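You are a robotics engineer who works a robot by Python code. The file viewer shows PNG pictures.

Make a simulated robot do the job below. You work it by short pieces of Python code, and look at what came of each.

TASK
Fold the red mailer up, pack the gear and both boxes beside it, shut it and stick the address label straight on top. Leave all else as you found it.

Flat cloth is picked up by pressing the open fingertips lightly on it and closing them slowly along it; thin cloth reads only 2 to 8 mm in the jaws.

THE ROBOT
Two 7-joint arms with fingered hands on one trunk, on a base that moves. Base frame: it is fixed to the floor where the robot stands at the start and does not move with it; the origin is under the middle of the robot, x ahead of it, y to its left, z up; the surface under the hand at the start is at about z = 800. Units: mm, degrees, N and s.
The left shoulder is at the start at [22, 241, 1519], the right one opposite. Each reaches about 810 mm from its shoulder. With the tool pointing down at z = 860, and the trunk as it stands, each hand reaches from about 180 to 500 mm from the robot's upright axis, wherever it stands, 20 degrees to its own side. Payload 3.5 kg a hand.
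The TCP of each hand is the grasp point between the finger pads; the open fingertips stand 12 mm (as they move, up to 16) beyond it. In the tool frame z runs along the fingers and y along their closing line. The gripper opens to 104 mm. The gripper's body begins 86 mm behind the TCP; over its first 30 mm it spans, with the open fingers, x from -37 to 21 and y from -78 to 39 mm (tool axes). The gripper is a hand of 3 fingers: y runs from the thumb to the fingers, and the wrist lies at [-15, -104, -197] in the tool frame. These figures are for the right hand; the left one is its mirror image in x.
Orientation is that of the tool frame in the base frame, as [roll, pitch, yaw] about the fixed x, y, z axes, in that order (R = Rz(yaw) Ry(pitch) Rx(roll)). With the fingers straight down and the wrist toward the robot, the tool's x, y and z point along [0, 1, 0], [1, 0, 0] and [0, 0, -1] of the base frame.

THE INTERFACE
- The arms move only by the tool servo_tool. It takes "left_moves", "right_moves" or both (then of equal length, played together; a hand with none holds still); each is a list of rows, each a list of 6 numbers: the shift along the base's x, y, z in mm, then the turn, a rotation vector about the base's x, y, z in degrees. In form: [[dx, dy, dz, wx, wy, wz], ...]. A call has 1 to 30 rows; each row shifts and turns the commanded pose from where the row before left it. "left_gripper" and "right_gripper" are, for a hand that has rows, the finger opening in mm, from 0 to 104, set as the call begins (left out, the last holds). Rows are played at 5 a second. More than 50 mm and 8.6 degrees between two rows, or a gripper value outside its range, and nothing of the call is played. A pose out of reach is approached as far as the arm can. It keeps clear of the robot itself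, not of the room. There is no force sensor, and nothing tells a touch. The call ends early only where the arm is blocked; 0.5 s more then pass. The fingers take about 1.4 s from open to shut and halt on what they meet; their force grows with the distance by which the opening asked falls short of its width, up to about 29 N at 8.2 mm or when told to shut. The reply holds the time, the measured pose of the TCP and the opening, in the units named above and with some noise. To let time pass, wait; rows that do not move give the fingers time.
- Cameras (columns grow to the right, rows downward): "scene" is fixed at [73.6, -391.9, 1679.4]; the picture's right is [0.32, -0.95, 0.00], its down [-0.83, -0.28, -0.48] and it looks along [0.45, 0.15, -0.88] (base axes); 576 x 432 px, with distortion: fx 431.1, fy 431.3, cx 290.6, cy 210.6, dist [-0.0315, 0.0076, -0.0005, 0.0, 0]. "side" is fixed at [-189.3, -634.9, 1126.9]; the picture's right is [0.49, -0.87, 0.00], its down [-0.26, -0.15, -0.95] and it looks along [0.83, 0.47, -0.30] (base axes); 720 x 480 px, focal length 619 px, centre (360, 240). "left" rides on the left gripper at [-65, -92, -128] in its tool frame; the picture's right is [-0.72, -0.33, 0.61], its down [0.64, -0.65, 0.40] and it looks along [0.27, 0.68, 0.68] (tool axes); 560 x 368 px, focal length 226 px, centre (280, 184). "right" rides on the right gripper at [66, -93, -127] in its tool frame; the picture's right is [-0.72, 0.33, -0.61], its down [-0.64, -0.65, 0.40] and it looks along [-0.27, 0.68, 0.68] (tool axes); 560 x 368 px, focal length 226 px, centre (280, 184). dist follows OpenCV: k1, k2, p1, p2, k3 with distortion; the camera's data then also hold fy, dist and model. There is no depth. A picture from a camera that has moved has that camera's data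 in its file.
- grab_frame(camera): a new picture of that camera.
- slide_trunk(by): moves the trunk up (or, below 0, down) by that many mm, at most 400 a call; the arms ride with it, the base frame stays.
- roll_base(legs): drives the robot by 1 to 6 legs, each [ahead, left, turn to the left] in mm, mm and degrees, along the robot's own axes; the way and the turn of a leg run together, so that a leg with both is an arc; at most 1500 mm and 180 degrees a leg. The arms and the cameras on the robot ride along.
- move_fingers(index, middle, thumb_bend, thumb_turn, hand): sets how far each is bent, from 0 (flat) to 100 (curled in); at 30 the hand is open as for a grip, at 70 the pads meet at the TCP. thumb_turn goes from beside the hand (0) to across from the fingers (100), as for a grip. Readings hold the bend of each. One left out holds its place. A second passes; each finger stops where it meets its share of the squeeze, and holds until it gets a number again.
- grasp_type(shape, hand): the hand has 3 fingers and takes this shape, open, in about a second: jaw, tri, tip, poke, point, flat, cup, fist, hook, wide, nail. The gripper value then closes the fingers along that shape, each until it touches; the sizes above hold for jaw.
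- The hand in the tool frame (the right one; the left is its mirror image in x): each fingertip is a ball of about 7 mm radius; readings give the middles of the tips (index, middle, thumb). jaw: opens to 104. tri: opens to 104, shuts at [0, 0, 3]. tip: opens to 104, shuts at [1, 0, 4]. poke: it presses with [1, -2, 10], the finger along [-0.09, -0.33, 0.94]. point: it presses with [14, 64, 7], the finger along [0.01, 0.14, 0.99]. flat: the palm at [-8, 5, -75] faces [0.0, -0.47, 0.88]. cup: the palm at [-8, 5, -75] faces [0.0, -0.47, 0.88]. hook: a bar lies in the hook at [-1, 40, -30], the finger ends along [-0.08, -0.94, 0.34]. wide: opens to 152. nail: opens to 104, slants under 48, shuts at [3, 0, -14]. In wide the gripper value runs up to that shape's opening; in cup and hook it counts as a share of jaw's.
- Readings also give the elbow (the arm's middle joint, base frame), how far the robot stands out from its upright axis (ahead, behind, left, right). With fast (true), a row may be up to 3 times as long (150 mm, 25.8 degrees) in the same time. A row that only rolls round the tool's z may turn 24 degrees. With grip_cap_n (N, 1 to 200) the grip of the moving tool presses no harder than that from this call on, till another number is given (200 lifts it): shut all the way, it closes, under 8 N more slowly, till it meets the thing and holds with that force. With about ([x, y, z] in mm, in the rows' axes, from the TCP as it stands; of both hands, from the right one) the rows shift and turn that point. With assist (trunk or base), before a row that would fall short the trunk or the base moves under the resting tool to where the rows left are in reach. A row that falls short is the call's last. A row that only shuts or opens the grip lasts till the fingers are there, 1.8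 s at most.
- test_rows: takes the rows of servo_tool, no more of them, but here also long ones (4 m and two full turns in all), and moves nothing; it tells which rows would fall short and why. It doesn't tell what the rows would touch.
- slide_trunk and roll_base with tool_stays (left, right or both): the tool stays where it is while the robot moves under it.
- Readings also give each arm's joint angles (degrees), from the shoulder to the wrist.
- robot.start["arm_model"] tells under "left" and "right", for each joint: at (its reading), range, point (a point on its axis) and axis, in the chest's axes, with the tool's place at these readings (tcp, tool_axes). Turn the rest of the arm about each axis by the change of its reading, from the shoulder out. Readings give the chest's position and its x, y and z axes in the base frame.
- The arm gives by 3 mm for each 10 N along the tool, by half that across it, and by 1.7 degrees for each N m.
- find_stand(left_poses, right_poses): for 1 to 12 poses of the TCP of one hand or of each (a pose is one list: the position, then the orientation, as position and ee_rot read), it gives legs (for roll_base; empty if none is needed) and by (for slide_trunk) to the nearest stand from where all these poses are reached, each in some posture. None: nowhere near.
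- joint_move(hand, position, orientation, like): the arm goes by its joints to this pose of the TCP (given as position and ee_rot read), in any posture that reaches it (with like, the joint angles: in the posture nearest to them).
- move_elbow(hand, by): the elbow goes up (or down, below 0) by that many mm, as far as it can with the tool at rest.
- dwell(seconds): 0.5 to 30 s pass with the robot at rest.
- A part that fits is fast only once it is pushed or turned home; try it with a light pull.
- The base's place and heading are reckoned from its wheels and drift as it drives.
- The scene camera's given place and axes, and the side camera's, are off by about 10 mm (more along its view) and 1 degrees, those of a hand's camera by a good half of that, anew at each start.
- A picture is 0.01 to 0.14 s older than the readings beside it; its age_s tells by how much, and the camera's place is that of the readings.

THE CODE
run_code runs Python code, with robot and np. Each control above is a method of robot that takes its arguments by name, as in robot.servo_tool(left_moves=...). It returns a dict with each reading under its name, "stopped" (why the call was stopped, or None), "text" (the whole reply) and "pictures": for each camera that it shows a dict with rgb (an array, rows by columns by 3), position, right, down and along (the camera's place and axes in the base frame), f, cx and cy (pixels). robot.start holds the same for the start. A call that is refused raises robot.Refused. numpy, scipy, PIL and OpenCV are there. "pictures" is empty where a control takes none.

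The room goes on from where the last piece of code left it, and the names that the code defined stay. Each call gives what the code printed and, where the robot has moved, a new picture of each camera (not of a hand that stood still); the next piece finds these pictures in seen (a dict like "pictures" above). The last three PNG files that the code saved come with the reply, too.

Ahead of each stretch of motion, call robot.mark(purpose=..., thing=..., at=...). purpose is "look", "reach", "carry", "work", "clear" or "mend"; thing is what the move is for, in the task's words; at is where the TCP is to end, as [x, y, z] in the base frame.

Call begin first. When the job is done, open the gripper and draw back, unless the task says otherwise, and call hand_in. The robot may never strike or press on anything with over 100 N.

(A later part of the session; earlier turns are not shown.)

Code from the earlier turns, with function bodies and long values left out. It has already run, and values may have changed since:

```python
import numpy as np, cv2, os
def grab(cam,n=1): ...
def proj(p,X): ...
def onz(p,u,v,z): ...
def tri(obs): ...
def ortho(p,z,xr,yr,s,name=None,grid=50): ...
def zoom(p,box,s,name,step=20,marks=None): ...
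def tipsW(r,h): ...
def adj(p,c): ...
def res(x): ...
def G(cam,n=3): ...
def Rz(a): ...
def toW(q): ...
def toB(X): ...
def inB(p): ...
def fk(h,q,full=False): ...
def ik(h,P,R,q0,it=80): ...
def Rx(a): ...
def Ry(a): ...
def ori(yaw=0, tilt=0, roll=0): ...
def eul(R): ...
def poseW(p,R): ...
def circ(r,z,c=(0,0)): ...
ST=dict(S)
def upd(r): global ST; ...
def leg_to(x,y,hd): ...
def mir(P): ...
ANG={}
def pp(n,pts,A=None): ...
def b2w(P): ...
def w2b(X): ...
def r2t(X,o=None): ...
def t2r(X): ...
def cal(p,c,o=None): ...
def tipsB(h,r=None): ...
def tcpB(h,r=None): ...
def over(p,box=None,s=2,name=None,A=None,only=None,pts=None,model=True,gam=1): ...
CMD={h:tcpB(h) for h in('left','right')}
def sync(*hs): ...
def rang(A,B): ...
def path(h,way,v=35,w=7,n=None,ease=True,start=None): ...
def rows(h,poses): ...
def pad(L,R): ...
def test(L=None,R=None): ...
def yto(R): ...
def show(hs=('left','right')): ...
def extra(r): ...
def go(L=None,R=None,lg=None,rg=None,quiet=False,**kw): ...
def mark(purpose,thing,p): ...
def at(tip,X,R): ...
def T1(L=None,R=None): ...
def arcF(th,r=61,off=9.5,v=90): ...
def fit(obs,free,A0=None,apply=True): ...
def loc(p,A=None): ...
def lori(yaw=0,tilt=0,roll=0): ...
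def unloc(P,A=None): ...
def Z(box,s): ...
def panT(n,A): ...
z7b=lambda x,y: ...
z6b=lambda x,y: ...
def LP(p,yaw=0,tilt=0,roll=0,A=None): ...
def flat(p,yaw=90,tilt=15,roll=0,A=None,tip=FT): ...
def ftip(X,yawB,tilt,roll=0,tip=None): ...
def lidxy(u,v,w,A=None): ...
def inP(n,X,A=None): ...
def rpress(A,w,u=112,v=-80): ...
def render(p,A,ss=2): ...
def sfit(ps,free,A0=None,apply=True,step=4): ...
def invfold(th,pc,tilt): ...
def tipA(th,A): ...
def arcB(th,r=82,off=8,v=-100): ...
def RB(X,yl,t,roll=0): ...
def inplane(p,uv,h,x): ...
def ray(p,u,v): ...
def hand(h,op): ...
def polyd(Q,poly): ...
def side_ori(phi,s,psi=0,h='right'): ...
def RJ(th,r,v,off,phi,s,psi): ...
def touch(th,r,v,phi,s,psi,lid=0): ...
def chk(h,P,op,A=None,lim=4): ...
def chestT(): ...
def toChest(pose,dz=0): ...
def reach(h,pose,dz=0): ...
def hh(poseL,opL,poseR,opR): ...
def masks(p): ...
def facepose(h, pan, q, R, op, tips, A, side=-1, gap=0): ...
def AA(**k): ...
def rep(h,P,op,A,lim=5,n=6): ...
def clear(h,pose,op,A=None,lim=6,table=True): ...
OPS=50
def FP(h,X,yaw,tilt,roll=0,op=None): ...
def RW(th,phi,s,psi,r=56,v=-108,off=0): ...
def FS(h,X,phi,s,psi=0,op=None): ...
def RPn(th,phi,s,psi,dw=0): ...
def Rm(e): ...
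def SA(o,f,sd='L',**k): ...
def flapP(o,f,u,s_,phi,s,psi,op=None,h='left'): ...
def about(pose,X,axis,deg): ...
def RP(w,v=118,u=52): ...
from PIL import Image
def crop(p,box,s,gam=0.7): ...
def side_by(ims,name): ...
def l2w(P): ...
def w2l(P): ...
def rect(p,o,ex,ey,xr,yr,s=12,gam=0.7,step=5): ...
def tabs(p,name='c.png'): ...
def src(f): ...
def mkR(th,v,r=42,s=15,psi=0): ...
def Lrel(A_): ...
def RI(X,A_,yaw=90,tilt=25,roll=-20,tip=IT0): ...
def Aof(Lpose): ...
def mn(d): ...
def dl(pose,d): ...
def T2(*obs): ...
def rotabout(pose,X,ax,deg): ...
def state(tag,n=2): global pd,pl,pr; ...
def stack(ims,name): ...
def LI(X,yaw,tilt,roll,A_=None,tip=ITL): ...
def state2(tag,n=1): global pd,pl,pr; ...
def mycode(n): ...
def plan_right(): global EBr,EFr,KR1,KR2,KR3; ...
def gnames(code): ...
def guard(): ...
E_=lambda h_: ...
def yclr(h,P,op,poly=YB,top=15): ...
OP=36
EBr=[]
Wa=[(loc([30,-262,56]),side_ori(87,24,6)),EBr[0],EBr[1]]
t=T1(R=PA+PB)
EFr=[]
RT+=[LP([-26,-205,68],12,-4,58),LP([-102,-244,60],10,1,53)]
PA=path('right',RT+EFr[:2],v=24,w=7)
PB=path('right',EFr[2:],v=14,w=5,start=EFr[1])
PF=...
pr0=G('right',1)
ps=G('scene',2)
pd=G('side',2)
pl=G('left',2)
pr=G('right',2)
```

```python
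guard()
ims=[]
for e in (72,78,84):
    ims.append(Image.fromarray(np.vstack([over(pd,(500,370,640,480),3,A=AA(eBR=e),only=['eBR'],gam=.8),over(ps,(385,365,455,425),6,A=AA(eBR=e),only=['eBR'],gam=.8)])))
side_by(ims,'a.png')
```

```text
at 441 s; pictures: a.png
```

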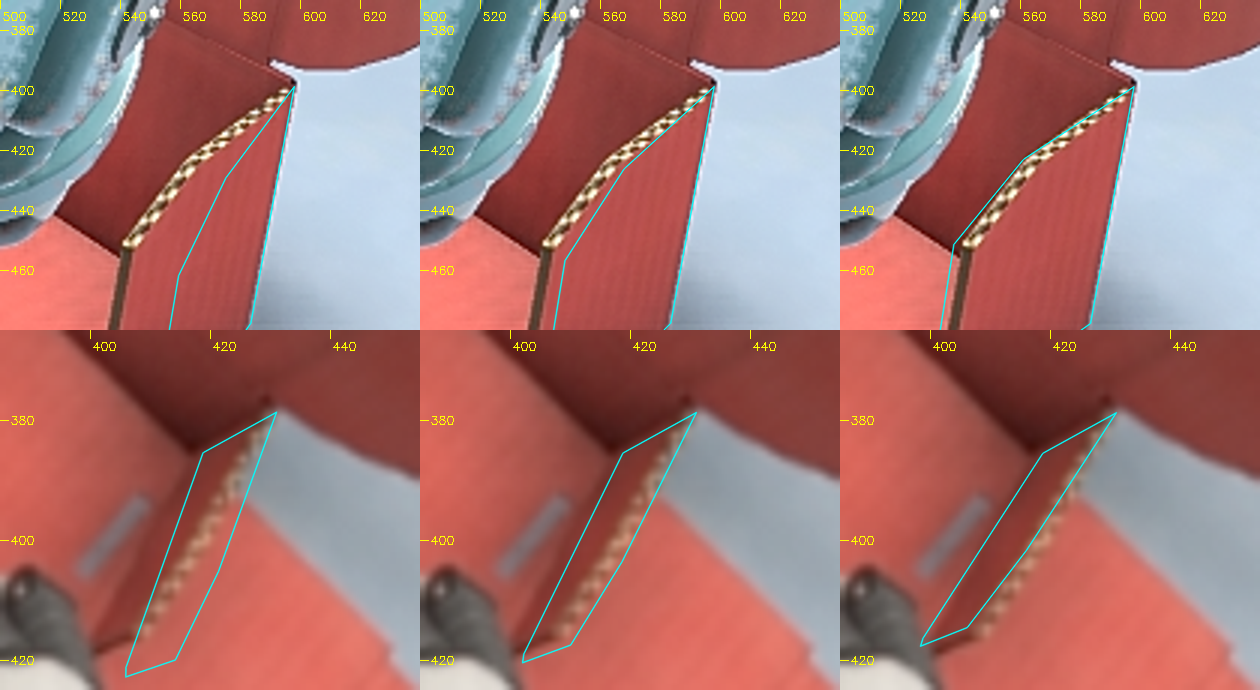

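```python
guard()
ANG.update(eBR=81)
opc=27
A=AA(eFR=161,F=88); PF=facepose('right','eFR',(-80-36,-(123+56)),lori(13,-5,20),opc,['mT','iT'],A); rep('right',PF,opc,A,lim=12)
OPB=56
R1=[facepose('right','eFR',(-80-38,-(123+54)),lori(y,t_,ro),OPB,['mT','iT'],AA(eFR=e),gap=g) for e,y,t_,ro,g in[(135,14,-5,24,0),(110,13,-4,30,2),(88,10,-3,40,10)]]
for P,e in zip(R1,(135,110,90)): rep('right',P,OPB,AA(eFR=e),lim=10)
def SB(u,v,w,phi=88,s=17,psi=4): return (loc([u,v,w]),side_ori(phi,s,psi))
R2=[SB(5,-178,46,88,34,8),SB(55,-168,42,88,20,5),SB(64,-140,40,88,16,3),SB(64,-108,40,88,15,2)]
for P,e in zip(R2,(81,81,85,112)): print(yclr('right',P,OPB),end=''); rep('right',P,OPB,AA(eFR=90,eBR=e),lim=10)
for op,e in((16,168),):
    PC=SB(78,-73,40,87,14,2); print(yclr('right',PC,op),end=''); rep('right',PC,op,AA(eFR=90,eBR=e,B=87),lim=10)
PA=path('right',R1+R2,v=22,w=7,start=PF)
for i,p in enumerate(PA): print(i,unloc(p[0]).round(0),end=' ')
print(); chk('right',PA[5:],OPB,AA(eFR=90),lim=6)
print(len(PA),T1(R=[PF]+PA+[PC]))
```

```text
[-69. -71.  47.] reach 279 {'iT-eFR': 0.0, 'tT-F': 0.3, 't-F': 1.0, 'i-eFR': 3.7, 'mT-eFR': 7.8, 'm-eFR': 11.5} 
   [ -63. -100.   52.] reach 287 {'iT-eFR': 0.0, 'i-eFR': 3.6, 't-F': 4.8, 't-eFR': 7.0, 'tT-F': 8.5} 
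   [ -57. -128.   52.] reach 308 {'iT-eFR': 2.0, 'i-eFR': 5.3, 'tT-F': 7.5, 'tT-eFR': 8.0, 't-F': 9.0, 't-eFR': 9.5} 
   [ -63. -156.   53.] reach 339 {} 
70.4   [   5. -178.   46.] reach 427 {} 
28.7   [  55. -168.   42.] reach 487 {} 
26.2   [  64. -140.   40.] reach 490 {'tT-eBR': 2.7, 't-eBR': 7.7} 
46.4   [  64. -108.   40.] reach 482 {'tT-eBR': -3.4, 't-eBR': 1.8, 'iT-B': 7.6, 'mT-B': 8.3, 'i-B': 9.9} 
68.3   [ 78. -73.  40.] reach 482 {'tT-eBR': 0.3, 'iT-B': 2.4, 'mT-B': 2.6, 't-eBR': 3.6, 'i-B': 5.0, 'm-B': 5.1} 
0 [-67. -84.  50.] 1 [-64. -98.  52.] 2 [ -60. -115.   52.] 3 [ -57. -133.   52.] 4 [ -63. -151.   53.] 5 [ -58. -164.   52.] 6 [ -37. -174.   50.] 7 [ -11. -179.   47.] 8 [  12. -177.   45.] 9 [  35. -172.   44.] 10 [  53. -168.   42.] 11 [  62. -155.   41.] 12 [  64. -136.   40.] 13 [  65. -121.   40.] 14 [  64. -108.   40.] 
  7 [ -49. -283.   40.] {'tT-eBR': -4.9, 't-eBR': 0.0}
  8 [ -45. -269.   40.] {'t-eBR': -8.6, 'tT-eBR': 3.9}
  9 [ -43. -256.   40.] {'t-eBR': -8.4}
15 every row is in reach
at 441 s; pictures: scene, side
```

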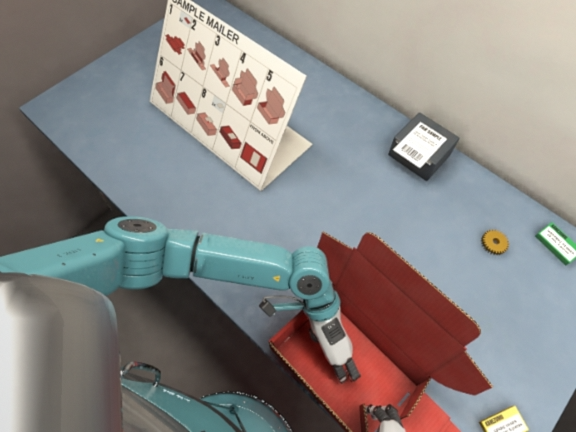

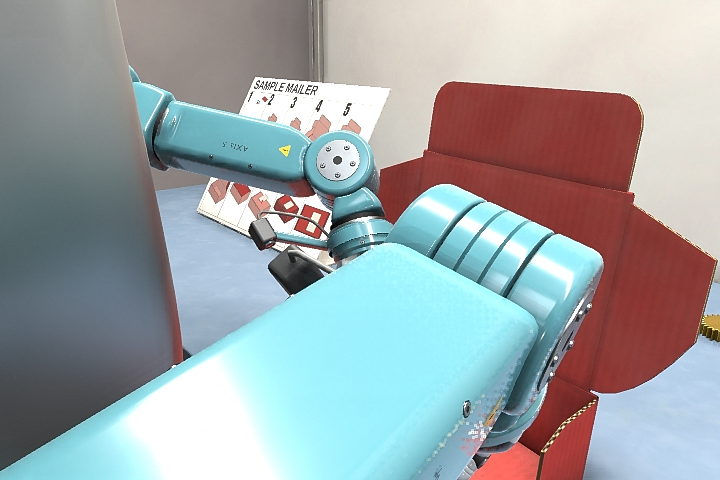

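```python
mark('work','red mailer: crease the right front ear',PF[0])
go(R=path('right',[PF],n=4),rg=opc); pl0=G('left',1)
mark('reach','red mailer: back wall and right back ear',PA[-1][0]); go(R=PA,rg=OPB)
ANG.update(eFR=90,eBR=114)
ps=G('scene',2); pd=G('side',2); pl=G('left',2); pr=G('right',2)
sfit([ps,pd,pl],['du','dv','yaw'],step=2)
over(ps,(280,280,520,432),4,'a.png',gam=.8); Image.fromarray(np.vstack([over(pl0,(170,20,400,180),3.5,A=AA(eFR=161),gam=.8),over(pl,(170,20,400,180),3.5,gam=.8)])).save('b.png'); over(pr,None,1.9,'c.png',gam=.7)
```

```text
right tcp [-165.38 -189.57   47.7 ] ytr [-0.21 -4.88 20.18] err [-1.37 -0.41  0.39] 0.24 open 46.3 q [-32.7, 12.5, -1.3, 134.4, 20.6, -61.3, 15.7]
   tips [[-127.0, -182.0, 40.8], [-145.1, -198.6, 39.1], [-185.0, -187.7, 47.7]] tool [[6.0, 38.8, 6.1], [-10.8, 21.0, 3.3], [1.1, -19.6, 2.2]] [44.0, 60.0, 59.0, 100.0]
chest [-399.89   -8.23  484.7 ] pitch 4.0 t 442.7
right tcp [ -43.77 -254.83   41.1 ] ytr [-11.82  -1.62  74.88] err [-0.62  0.99  1.1 ] 0.33 open 55.8 q [-11.4, 18.3, 11.9, 80.7, 110.8, -53.0, -23.7]
   tips [[-7.9, -256.2, 44.6], [-10.2, -261.2, 28.4], [-78.4, -244.6, 41.5]] tool [[5.9, 35.3, 4.6], [-11.2, 34.5, 3.7], [0.2, -36.0, 3.0]] [48.0, 49.0, 50.0, 100.0]
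chest [-399.79   -8.21  484.7 ] pitch 4.0 t 446.4
{'du': -75.7, 'dv': -136.3, 'yaw': -11.5} cost 2225 -> 381
at 446 s; pictures: scene, right, side, a.png, b.png, c.png
```

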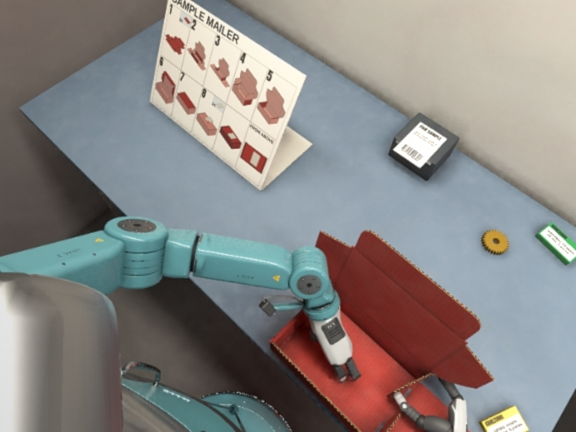

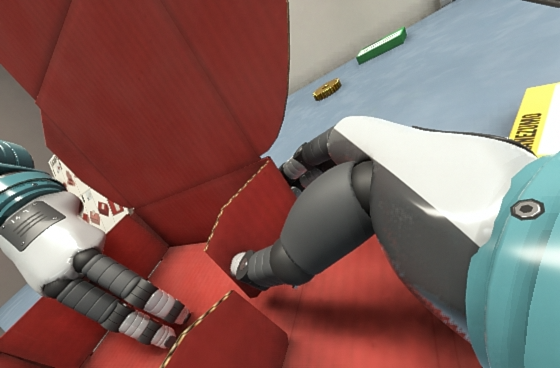

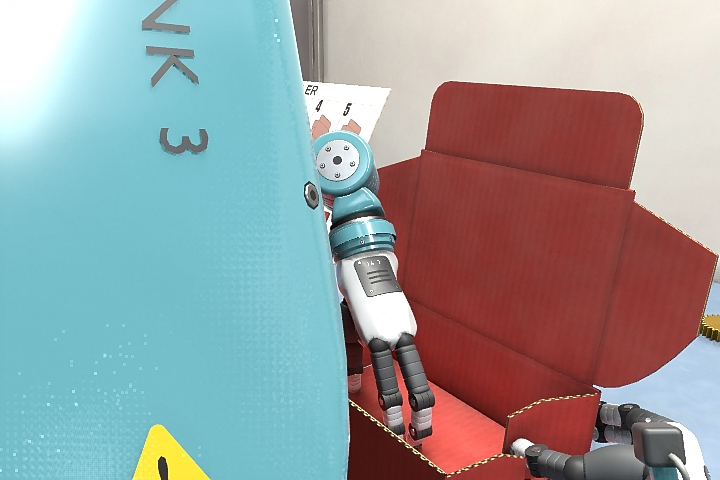

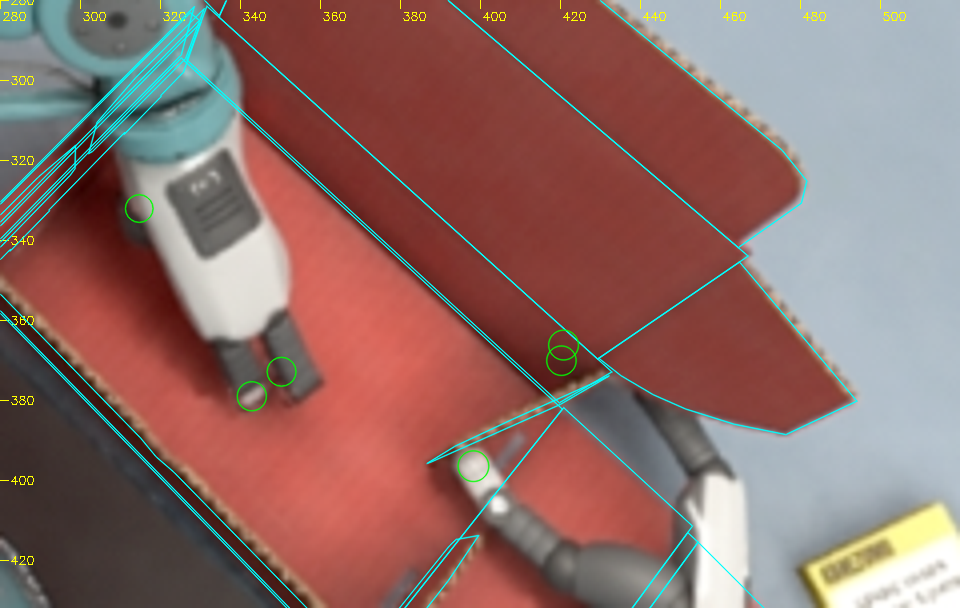

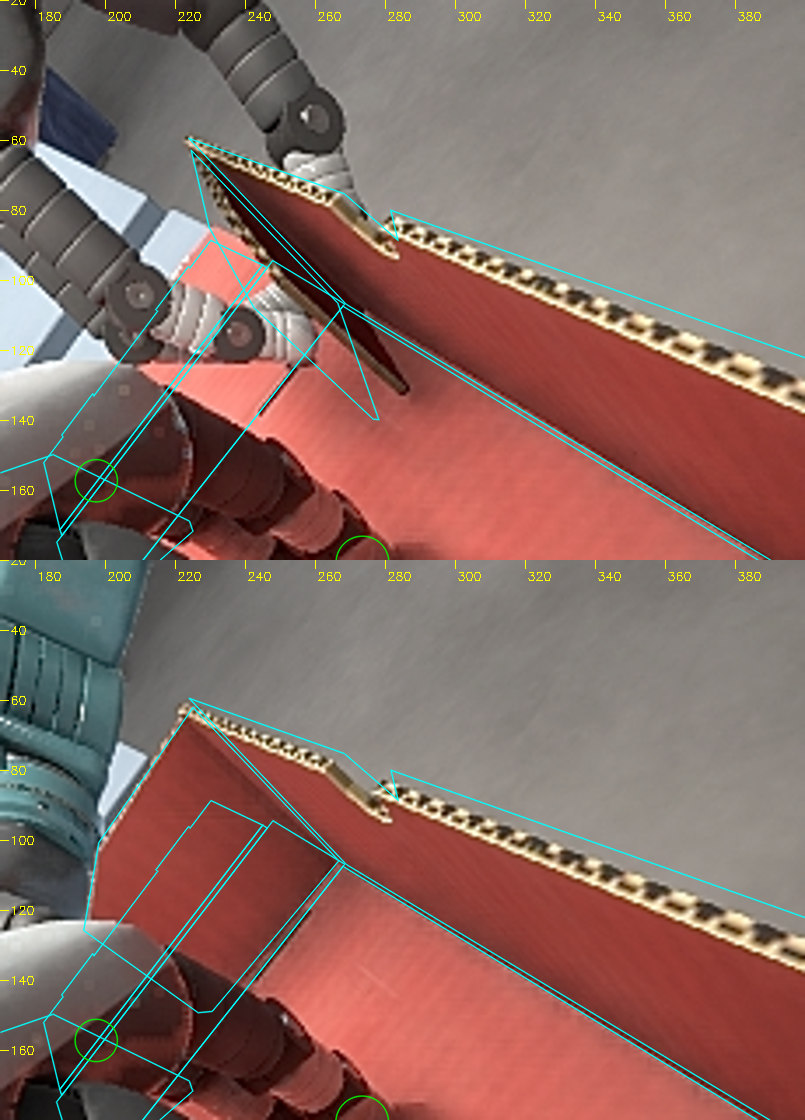

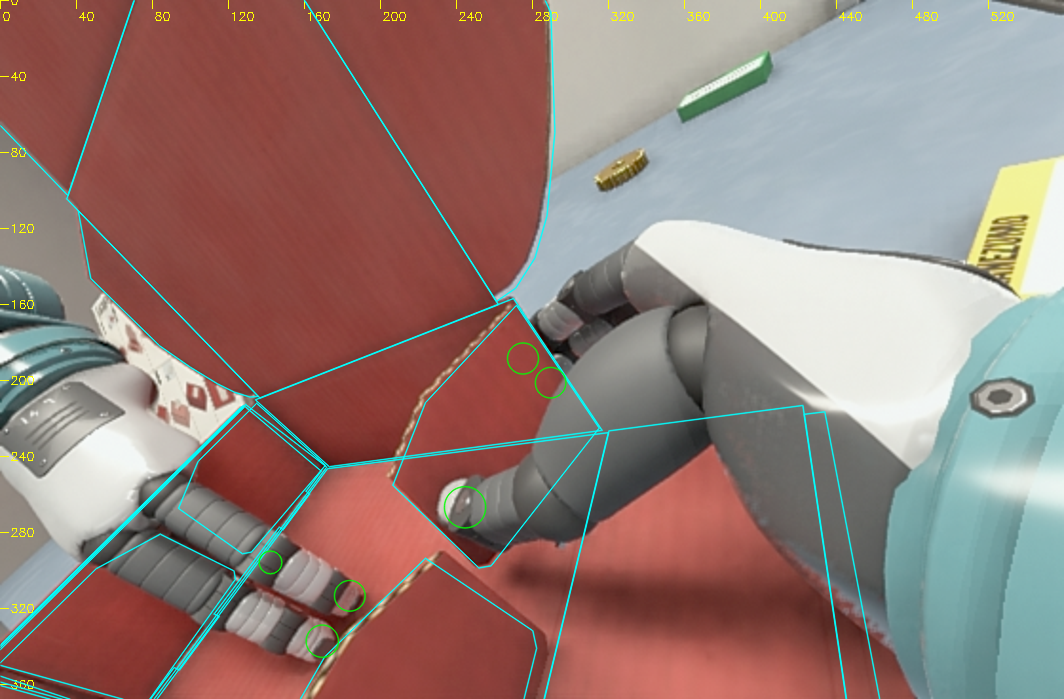

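```python
guard()
PC=SB(75,-73,40,87,14,2); rep('right',PC,15,AA(eFR=90,eBR=167,B=87),lim=10)
P1=path('right',[PC],n=5)
t=T1(R=P1); print(t)
if 'every row' in t:
    mark('work','red mailer: crease the right back ear against the back wall',PC[0]); go(R=P1,rg=15)
    ANG.update(eBR=166)
    print(unloc(tipsB('right')).round(1))
    ps=G('scene',2); pd=G('side',2); pr=G('right',2)
    sfit([ps,pd],['du','dv','yaw'],step=2)
    over(ps,(280,280,520,432),4,'a.png',gam=.8); over(pr,None,1.9,'c.png',gam=.7)
```

```text
[ 75. -73.  40.] reach 487 {'iT-B': -1.1, 'mT-B': -0.9, 'i-B': 1.5, 'm-B': 1.6, 'tT-eBR': 1.8, 't-eBR': 5.2} 
every row is in reach
right tcp [ -17.5  -221.86   40.7 ] ytr [-10.22  -2.67  76.25] err [-0.77  0.9   0.7 ] 0.36 open 23.7 q [-6.4, 16.6, 7.6, 78.2, 108.0, -51.2, -21.1]
   tips [[-1.7, -220.1, 45.3], [-2.8, -224.3, 28.5], [-28.8, -218.2, 42.0]] tool [[6.2, 15.0, 3.1], [-11.1, 15.5, 2.9], [1.1, -11.8, 1.4]] [65.0, 64.0, 62.0, 100.0]
chest [-399.67   -8.28  484.7 ] pitch 4.0 t 447.9
[[ 89.2 -67.4  45.3]
 [ 89.  -71.8  28.5]
 [ 62.3 -70.9  42. ]]
{'du': -75.7, 'dv': -136.2, 'yaw': -11.5} cost 255 -> 249
at 448 s; pictures: scene, right, side, a.png, c.png
```

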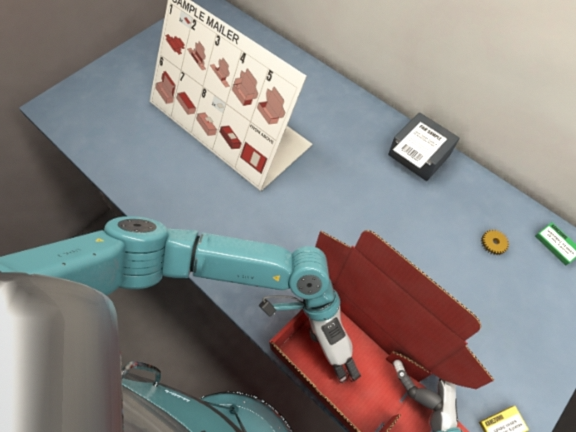

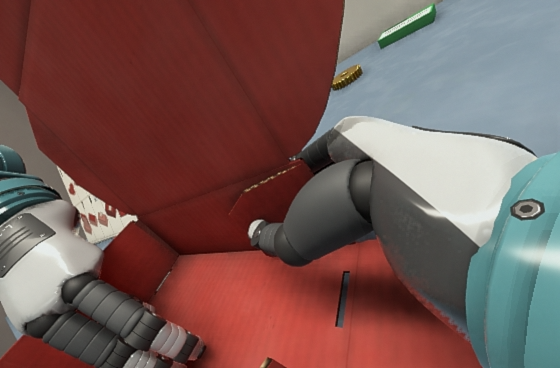

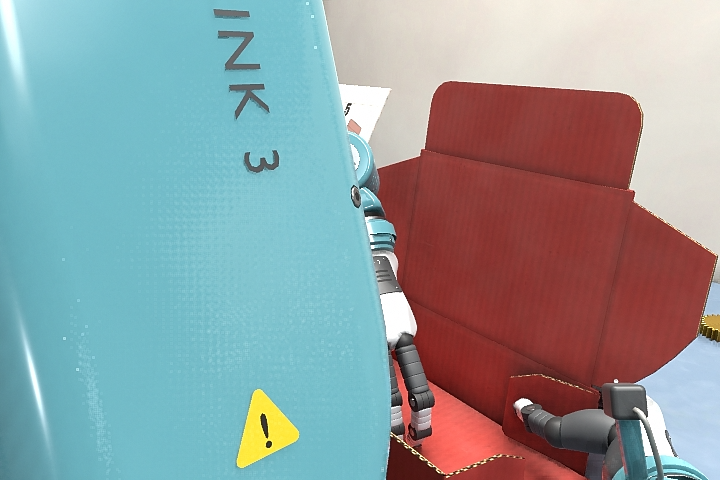

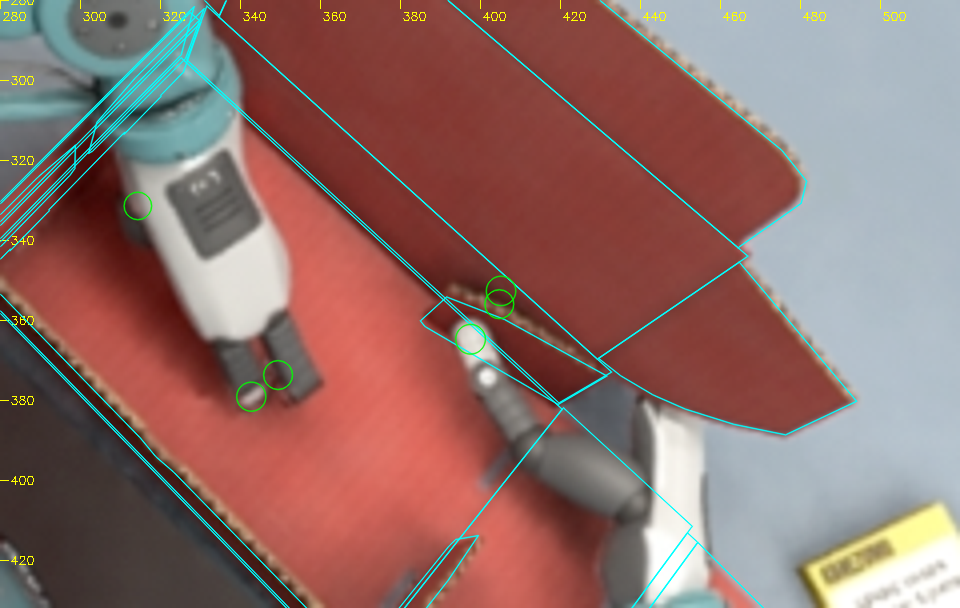

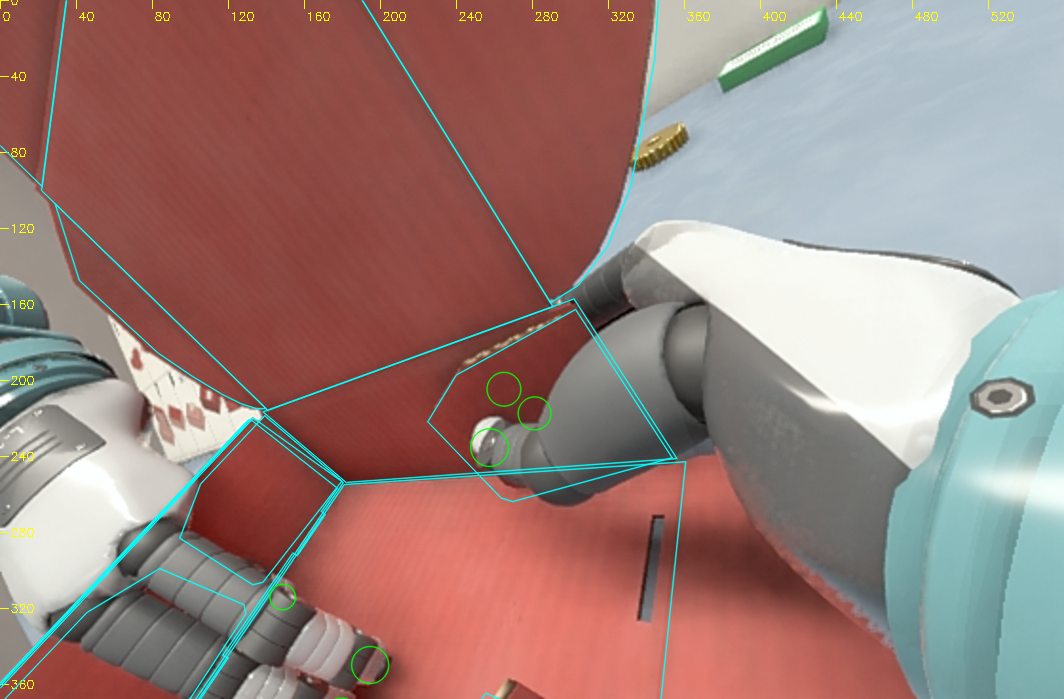

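```python
guard()
def Rrel(A_,h='right'):
    R0b,t0b=panT('base',ANG); R1b,t1b=panT('base',A_)
    return (R1b@R0b.T@(CMD[h][0]-t0b)+t1b, R1b@R0b.T@CMD[h][1])
AT_=AA(du=-108,dv=-138,yaw=-22)
PT_=Rrel(AT_); print(PT_[0].round(0),CMD['right'][0].round(0))
AE=AA(du=-112,dv=-140,yaw=-19.5)
Lup=(CMD['left'][0]+[0,0,20],CMD['left'][1])
PL=path('left',[Lup],n=2,ease=False)+path('left',[LP([0,45,26],-90,0,0,A=AE)],n=7,start=Lup)
PR=[CMD['right']]*2+path('right',[PT_],n=7)
t=T1(L=PL,R=PR); print(t, clear('left',PL[-1],90,AT_,lim=12),clear('left',PL[-1],90,AA(du=-116,dv=-140,yaw=-16),lim=12))
if 'every row' in t:
    mark('carry','red mailer: draw it round so the right side panel overhangs',PT_[0]); go(L=PL,R=PR)
    ANG.update(du=-110,dv=-139,yaw=-20)
    ps=G('scene',2); pd=G('side',2); pr=G('right',2); pl=G('left',2)
    sfit([ps,pd,pr],['du','dv','yaw'],step=3)
    over(ps,(240,220,520,432),3.6,'a.png',gam=.8); over(pl,None,1.9,'b.png',gam=.7,pts=[np.array([-146.5+.167*v_,v_,-1]) for v_ in range(-480,-100,15)])
    for X in ([-73.5,-281.5,0],[-33,-281.5,0],[-33,-258,0],[0,-281.5,0],[0,-126,0],[-80,-126,0],[0,0,0]):
        b_=loc(X); print(X,round((-146.5+.167*b_[1]-b_[0])/1.014,1))
```

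```text
[ -66. -234.   40.] [ -17. -223.   40.]
every row is in reach {} {}
left tcp [-94.21 -99.34  26.2 ] ytr [-109.4   -0.3   -0.2] err [ 2.77 -1.76  0.2 ] 0.37 open 89.4 q [48.5, 6.8, -79.0, 77.8, -107.3, 58.1, 129.7]
   tips [[-116.4, -147.0, 22.2], [-101.7, -152.4, 22.2], [-77.2, -48.9, 24.2]] tool [[-5.1, 52.4, 3.7], [10.6, 52.6, 3.7], [-0.7, -53.2, 2.3]] [35.0, 36.0, 36.0, 98.0]
right tcp [ -65.03 -232.49   39.6 ] ytr [-20.83  -2.73  76.06] err [ 0.71  1.37 -0.4 ] 0.24 open 12.6 q [-20.5, 12.6, 11.3, 90.1, 112.0, -42.1, -24.6]
   tips [[-51.7, -232.3, 44.3], [-53.9, -235.7, 27.2], [-77.3, -224.5, 39.2]] tool [[6.3, 12.2, 3.5], [-11.3, 12.1, 3.8], [-0.3, -14.3, 3.3]] [65.0, 67.0, 65.0, 100.0]
chest [-398.85   -8.71  485.7 ] pitch 4.0 t 450.5
{'du': -109.8, 'dv': -134.5, 'yaw': -21.8} cost 2640 -> 750
[-73.5, -281.5, 0] 73.7
[-33, -281.5, 0] 34.1
[-33, -258, 0] 29.1
[0, -281.5, 0] 1.9
[0, -126, 0] -31.4
[-80, -126, 0] 46.8
[0, 0, 0] -58.3
at 450 s; pictures: scene, right, left, side, a.png, b.png
```

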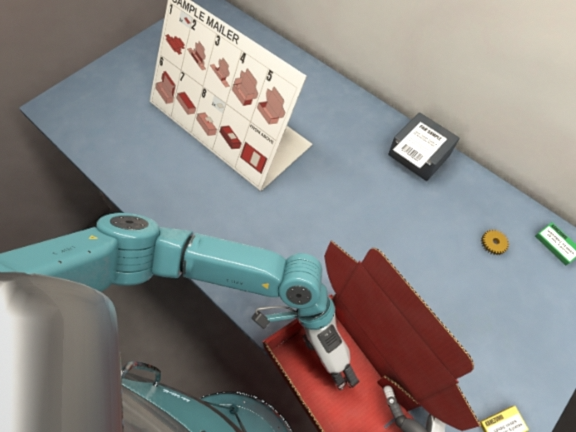

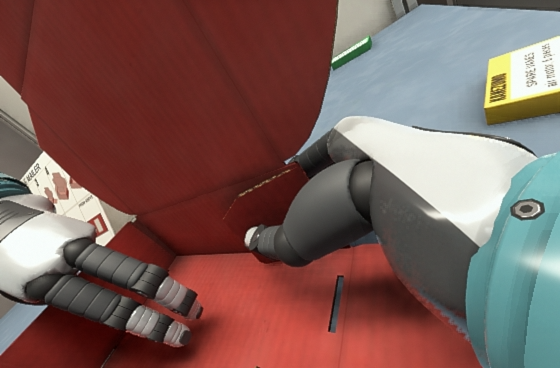

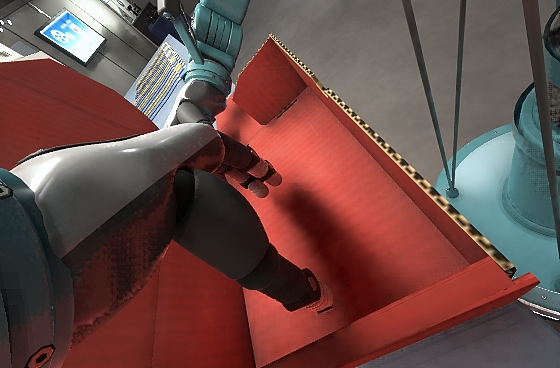

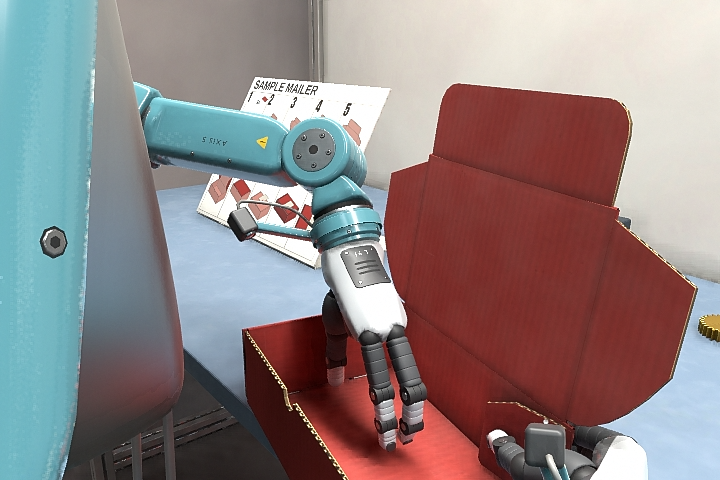

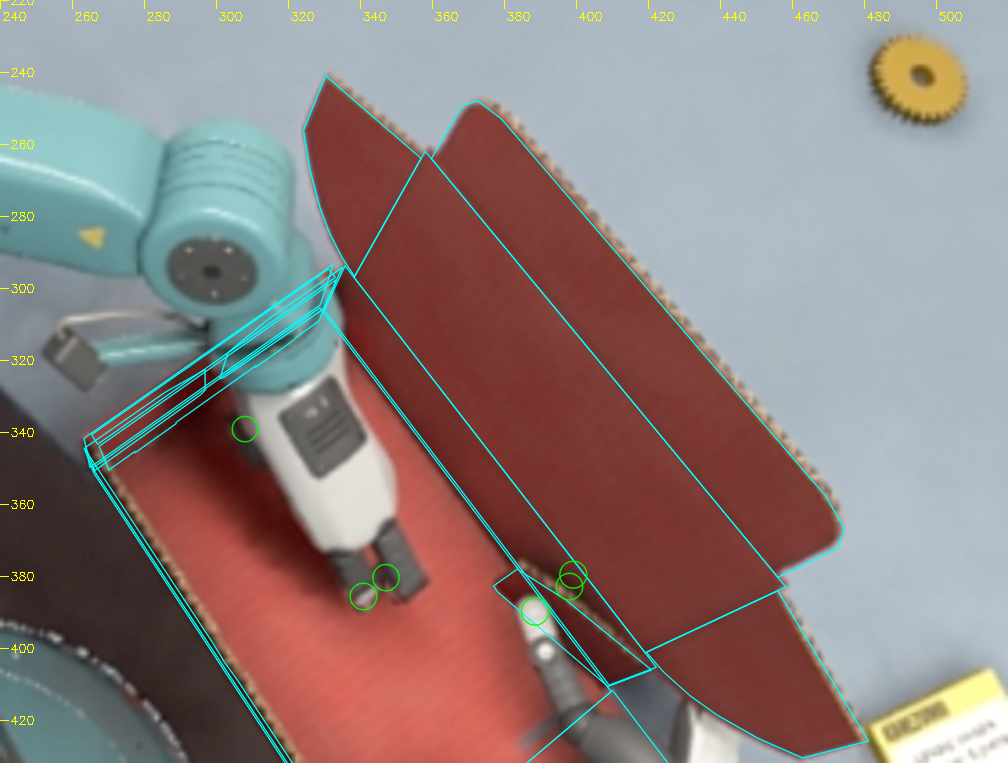

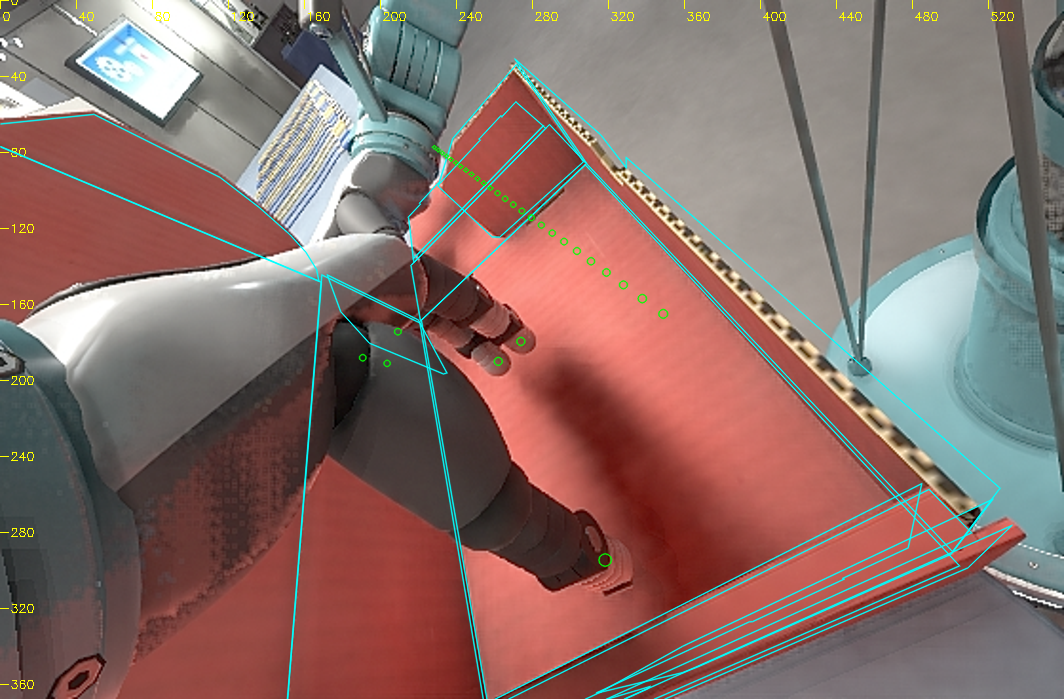

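```python
guard()
ANG.update(F=90.5,eBR=92,eFR=90,B=86)
HOLD=LP([8,45,3.5],-90,0,0)
PL=path('left',[(HOLD[0]+[0,0,12],HOLD[1]),HOLD],n=4)
WR=[SB(70,-104,41,88,15,2),SB(58,-160,44,89,17,0),FS('right',[18,-255,46],91,20,-5),FS('right',[-30,-306,24],92,17,-9),FS('right',[-35,-309,-4],92,15,-10),FS('right',[-35,-296,-21],93,14,-10),FS('right',[-35,-260,-20],96,13,-9)]
PR=path('right',WR,v=24,w=7)
for i,p in enumerate(PR): print(i,unloc(p[0]).round(0),end=' ')
print(); chk('right',PR[4:],OPS,lim=9); print(min(yclr('right',p,OPS) for p in PR))
KR=[flapP(15,24,-35,47,108,13,-7,h='right'),flapP(33,54,-35,46,135,18,-4,h='right'),flapP(48,88,-37,45,165,26,-1,h='right')]
for P,(o,f) in zip(KR,[(15,24),(33,54),(48,88)]): rep('right',P,OPS,SA(o,f,'R'),lim=10)
PK=path('right',KR,v=18,w=7,start=WR[-1])
print(len(PR),len(PK),T1(L=PL,R=[CMD['right']]*2+PR),T1(R=PR[::2]+[PR[-1]]+PK))
```

```text
0 [ 74. -89.  40.] 1 [  70. -105.   41.] 2 [  66. -123.   42.] 3 [  63. -142.   43.] 4 [  57. -162.   44.] 5 [  47. -180.   45.] 6 [  34. -199.   47.] 7 [  18. -218.   48.] 8 [   2. -237.   49.] 9 [ -14. -255.   49.] 10 [ -32. -275.   46.] 11 [ -50. -293.   38.] 12 [ -61. -304.   28.] 13 [ -66. -306.    9.] 14 [ -67. -304.  -11.] 15 [ -67. -290.  -19.] 16 [ -67. -275.  -20.] 17 [ -67. -259.  -20.] 
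  11 [-280. -379.  -19.] {'iT-iR': 6.2, 'i-iR': 8.0}
  12 [-275. -365.  -20.] {'i-iR': 0.9, 'iT-iR': 4.9}
  13 [-269. -350.  -20.] {'i-iR': -5.8, 'iT-iR': 4.4}
72.0
   [ -64. -256.   20.] reach 524 {'i-iR': -0.1, 'iT-iR': -0.0} 
   [ -54. -239.   55.] reach 515 {'iT-iR': -0.0, 'i-iR': 1.9} 
   [ -40. -207.   81.] reach 492 {'iT-iR': -0.0, 'mT-iR': 2.4, 'i-iR': 4.1, 'm-iR': 6.4} 
18 14 every row is in reach every row is in reach
at 450 s; pictures: scene, side
```

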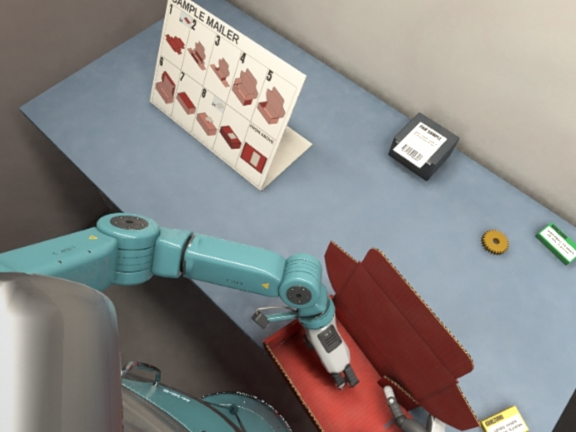

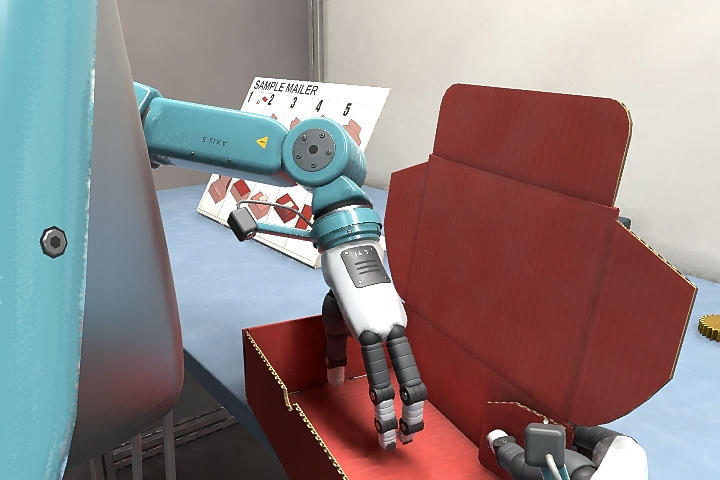

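```python
WR[-2:]=[FS('right',[-35,-296,-23],93,14,-10),FS('right',[-35,-272,-24],95,13,-9)]
PR=path('right',WR,v=24,w=7); chk('right',PR[4:],OPS,lim=6)
t=T1(L=PL,R=PR); print(t)
if 'every row' in t:
    mark('reach','red mailer: floor, to hold it',HOLD[0]); go(L=PL,quiet=True)
    mark('reach','red mailer: right side panel',PR[-1][0]); go(R=PR,rg=OPS); show(['left'])
    ps=G('scene',2); pd=G('side',2); pr=G('right',2); pl=G('left',2)
    sfit([ps,pd,pr],['du','dv','yaw'],step=2)
    over(ps,(280,280,520,432),4,'a.png',gam=.8); over(pl,(120,0,460,260),3,'b.png',gam=.7); over(pr,None,1.9,'c.png',gam=.7)
```

```text
13 [-273. -361.  -23.] {'i-iR': 2.3}
every row is in reach
right tcp [-274.71 -359.74  -22.  ] ytr [-29.85   4.78  76.93] err [-1.75  0.97  1.45] 0.17 open 50.3 q [-28.2, 10.1, 37.4, 53.4, 131.2, -82.0, -61.2]
   tips [[-245.2, -371.3, -14.0], [-244.4, -374.9, -31.8], [-302.2, -341.2, -25.6]] tool [[6.3, 31.9, 3.3], [-11.8, 32.9, 4.7], [-0.3, -33.2, 2.5]] [51.0, 51.0, 50.0, 100.0]
chest [-400.98   -8.39  487.  ] pitch 4.0 t 455.6
left tcp [-80.6  -97.79  12.8 ] ytr [-111.7    1.     0.2] err [ 5.06 -2.1   9.3 ] 1.03 open 90.4 q [48.1, 4.9, -77.8, 70.5, -102.8, 57.6, 120.0]
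   tips [[-104.7, -144.6, 10.0], [-90.0, -151.2, 9.6], [-60.9, -47.9, 8.2]] tool [[-5.1, 52.4, 3.7], [11.0, 53.0, 4.2], [-0.2, -53.7, 3.7]] [35.0, 35.0, 36.0, 98.0]
chest [-400.98   -8.39  487.  ] pitch 4.0 t 455.6
{'du': -109.7, 'dv': -135.6, 'yaw': -21.7} cost 1254 -> 1207
at 456 s; pictures: scene, right, left, side, a.png, b.png, c.png
```

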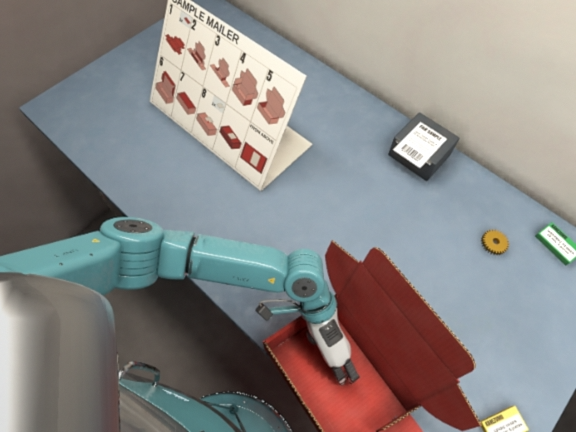

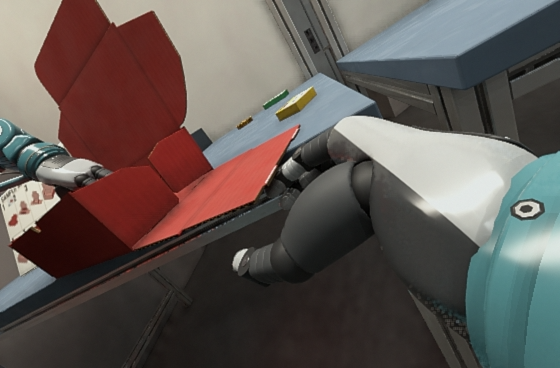

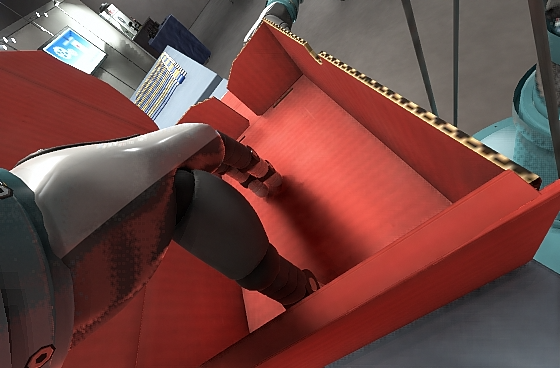

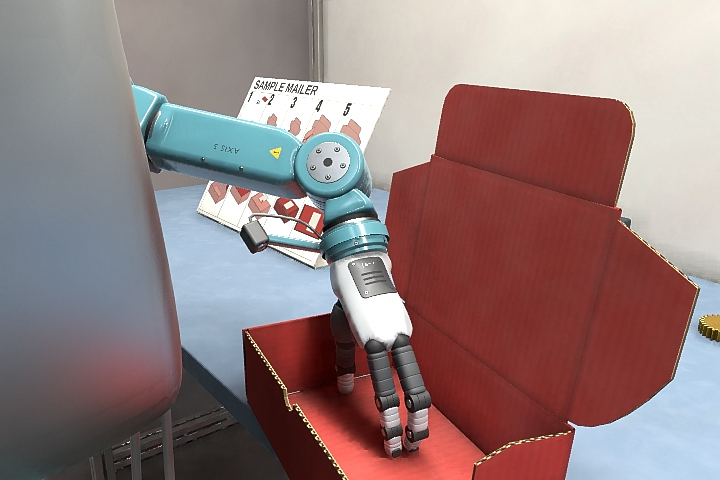

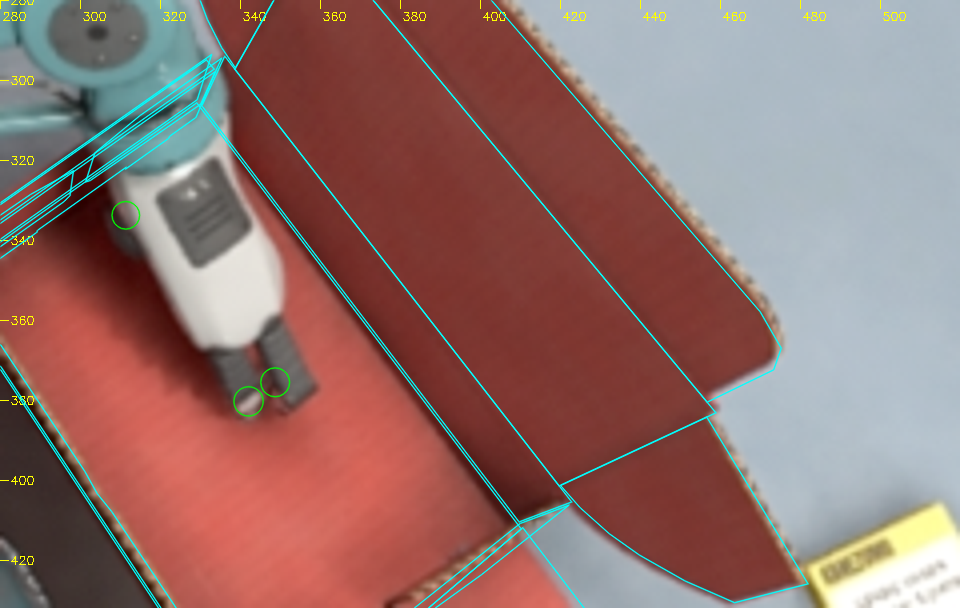

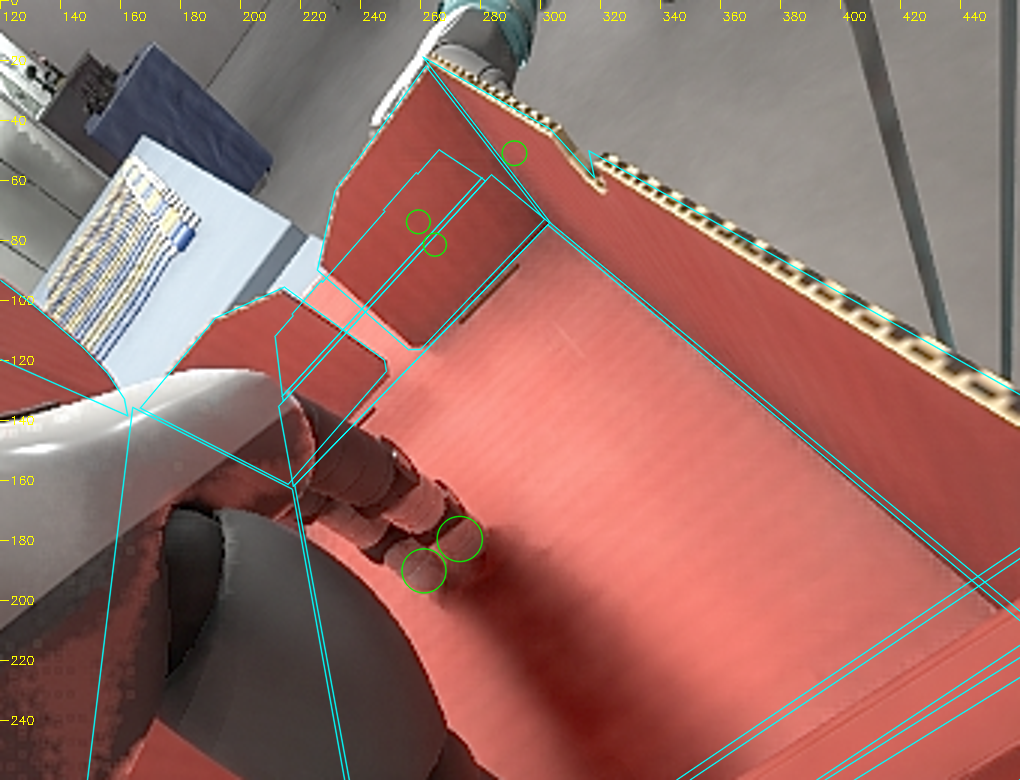

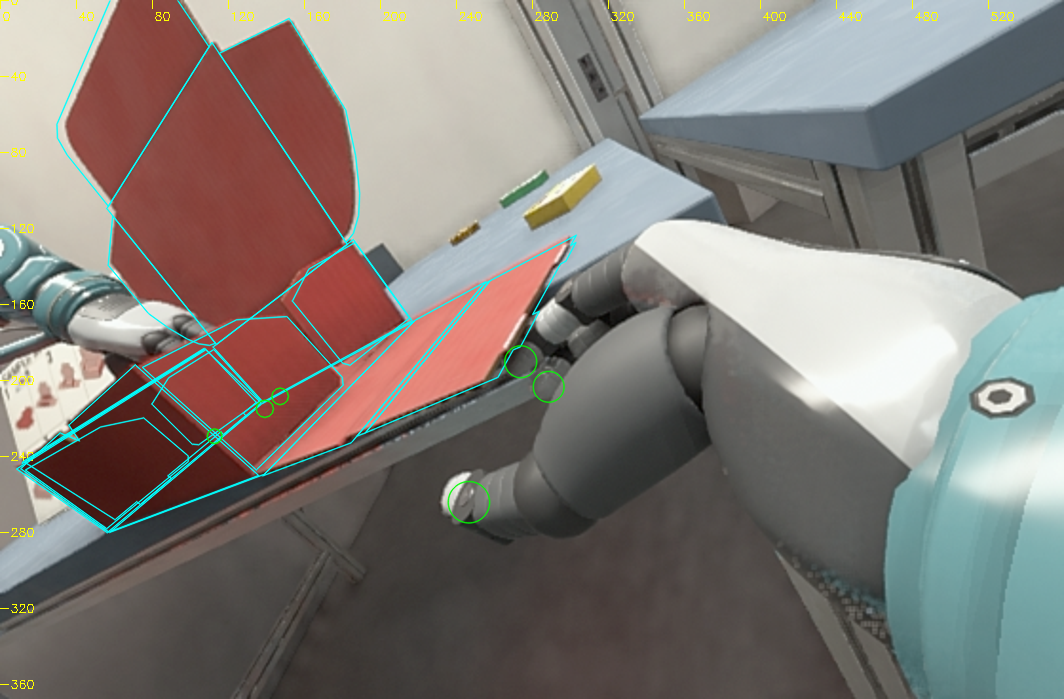

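```python
guard()
side_by([crop(pr,(420,30,520,110),6,.8),crop(pl,(195,55,245,105),10,.8)],'a.png')
X_,e_=tri([(pr,460,56),(pl,217,73.5)]); print(w2b(X_).round(0),e_)
X_,e_=tri([(pr,461,89),(pl,222,78)]); print(w2b(X_).round(0),e_)
print(ST['right_elbow'], w2b(r2t(np.array(ST['right_elbow']))).round(0))
```

```text
[-234. -542.   -2.] [array([-0.1, -2. ]), array([0.6, 0.4])]
[-235. -537.  -20.] [array([-0.7, -8.5]), array([2.6, 1.4])]
[-234.8, -528.1, 1026.2] [-517. -319.  225.]
at 456 s; pictures: a.png
```

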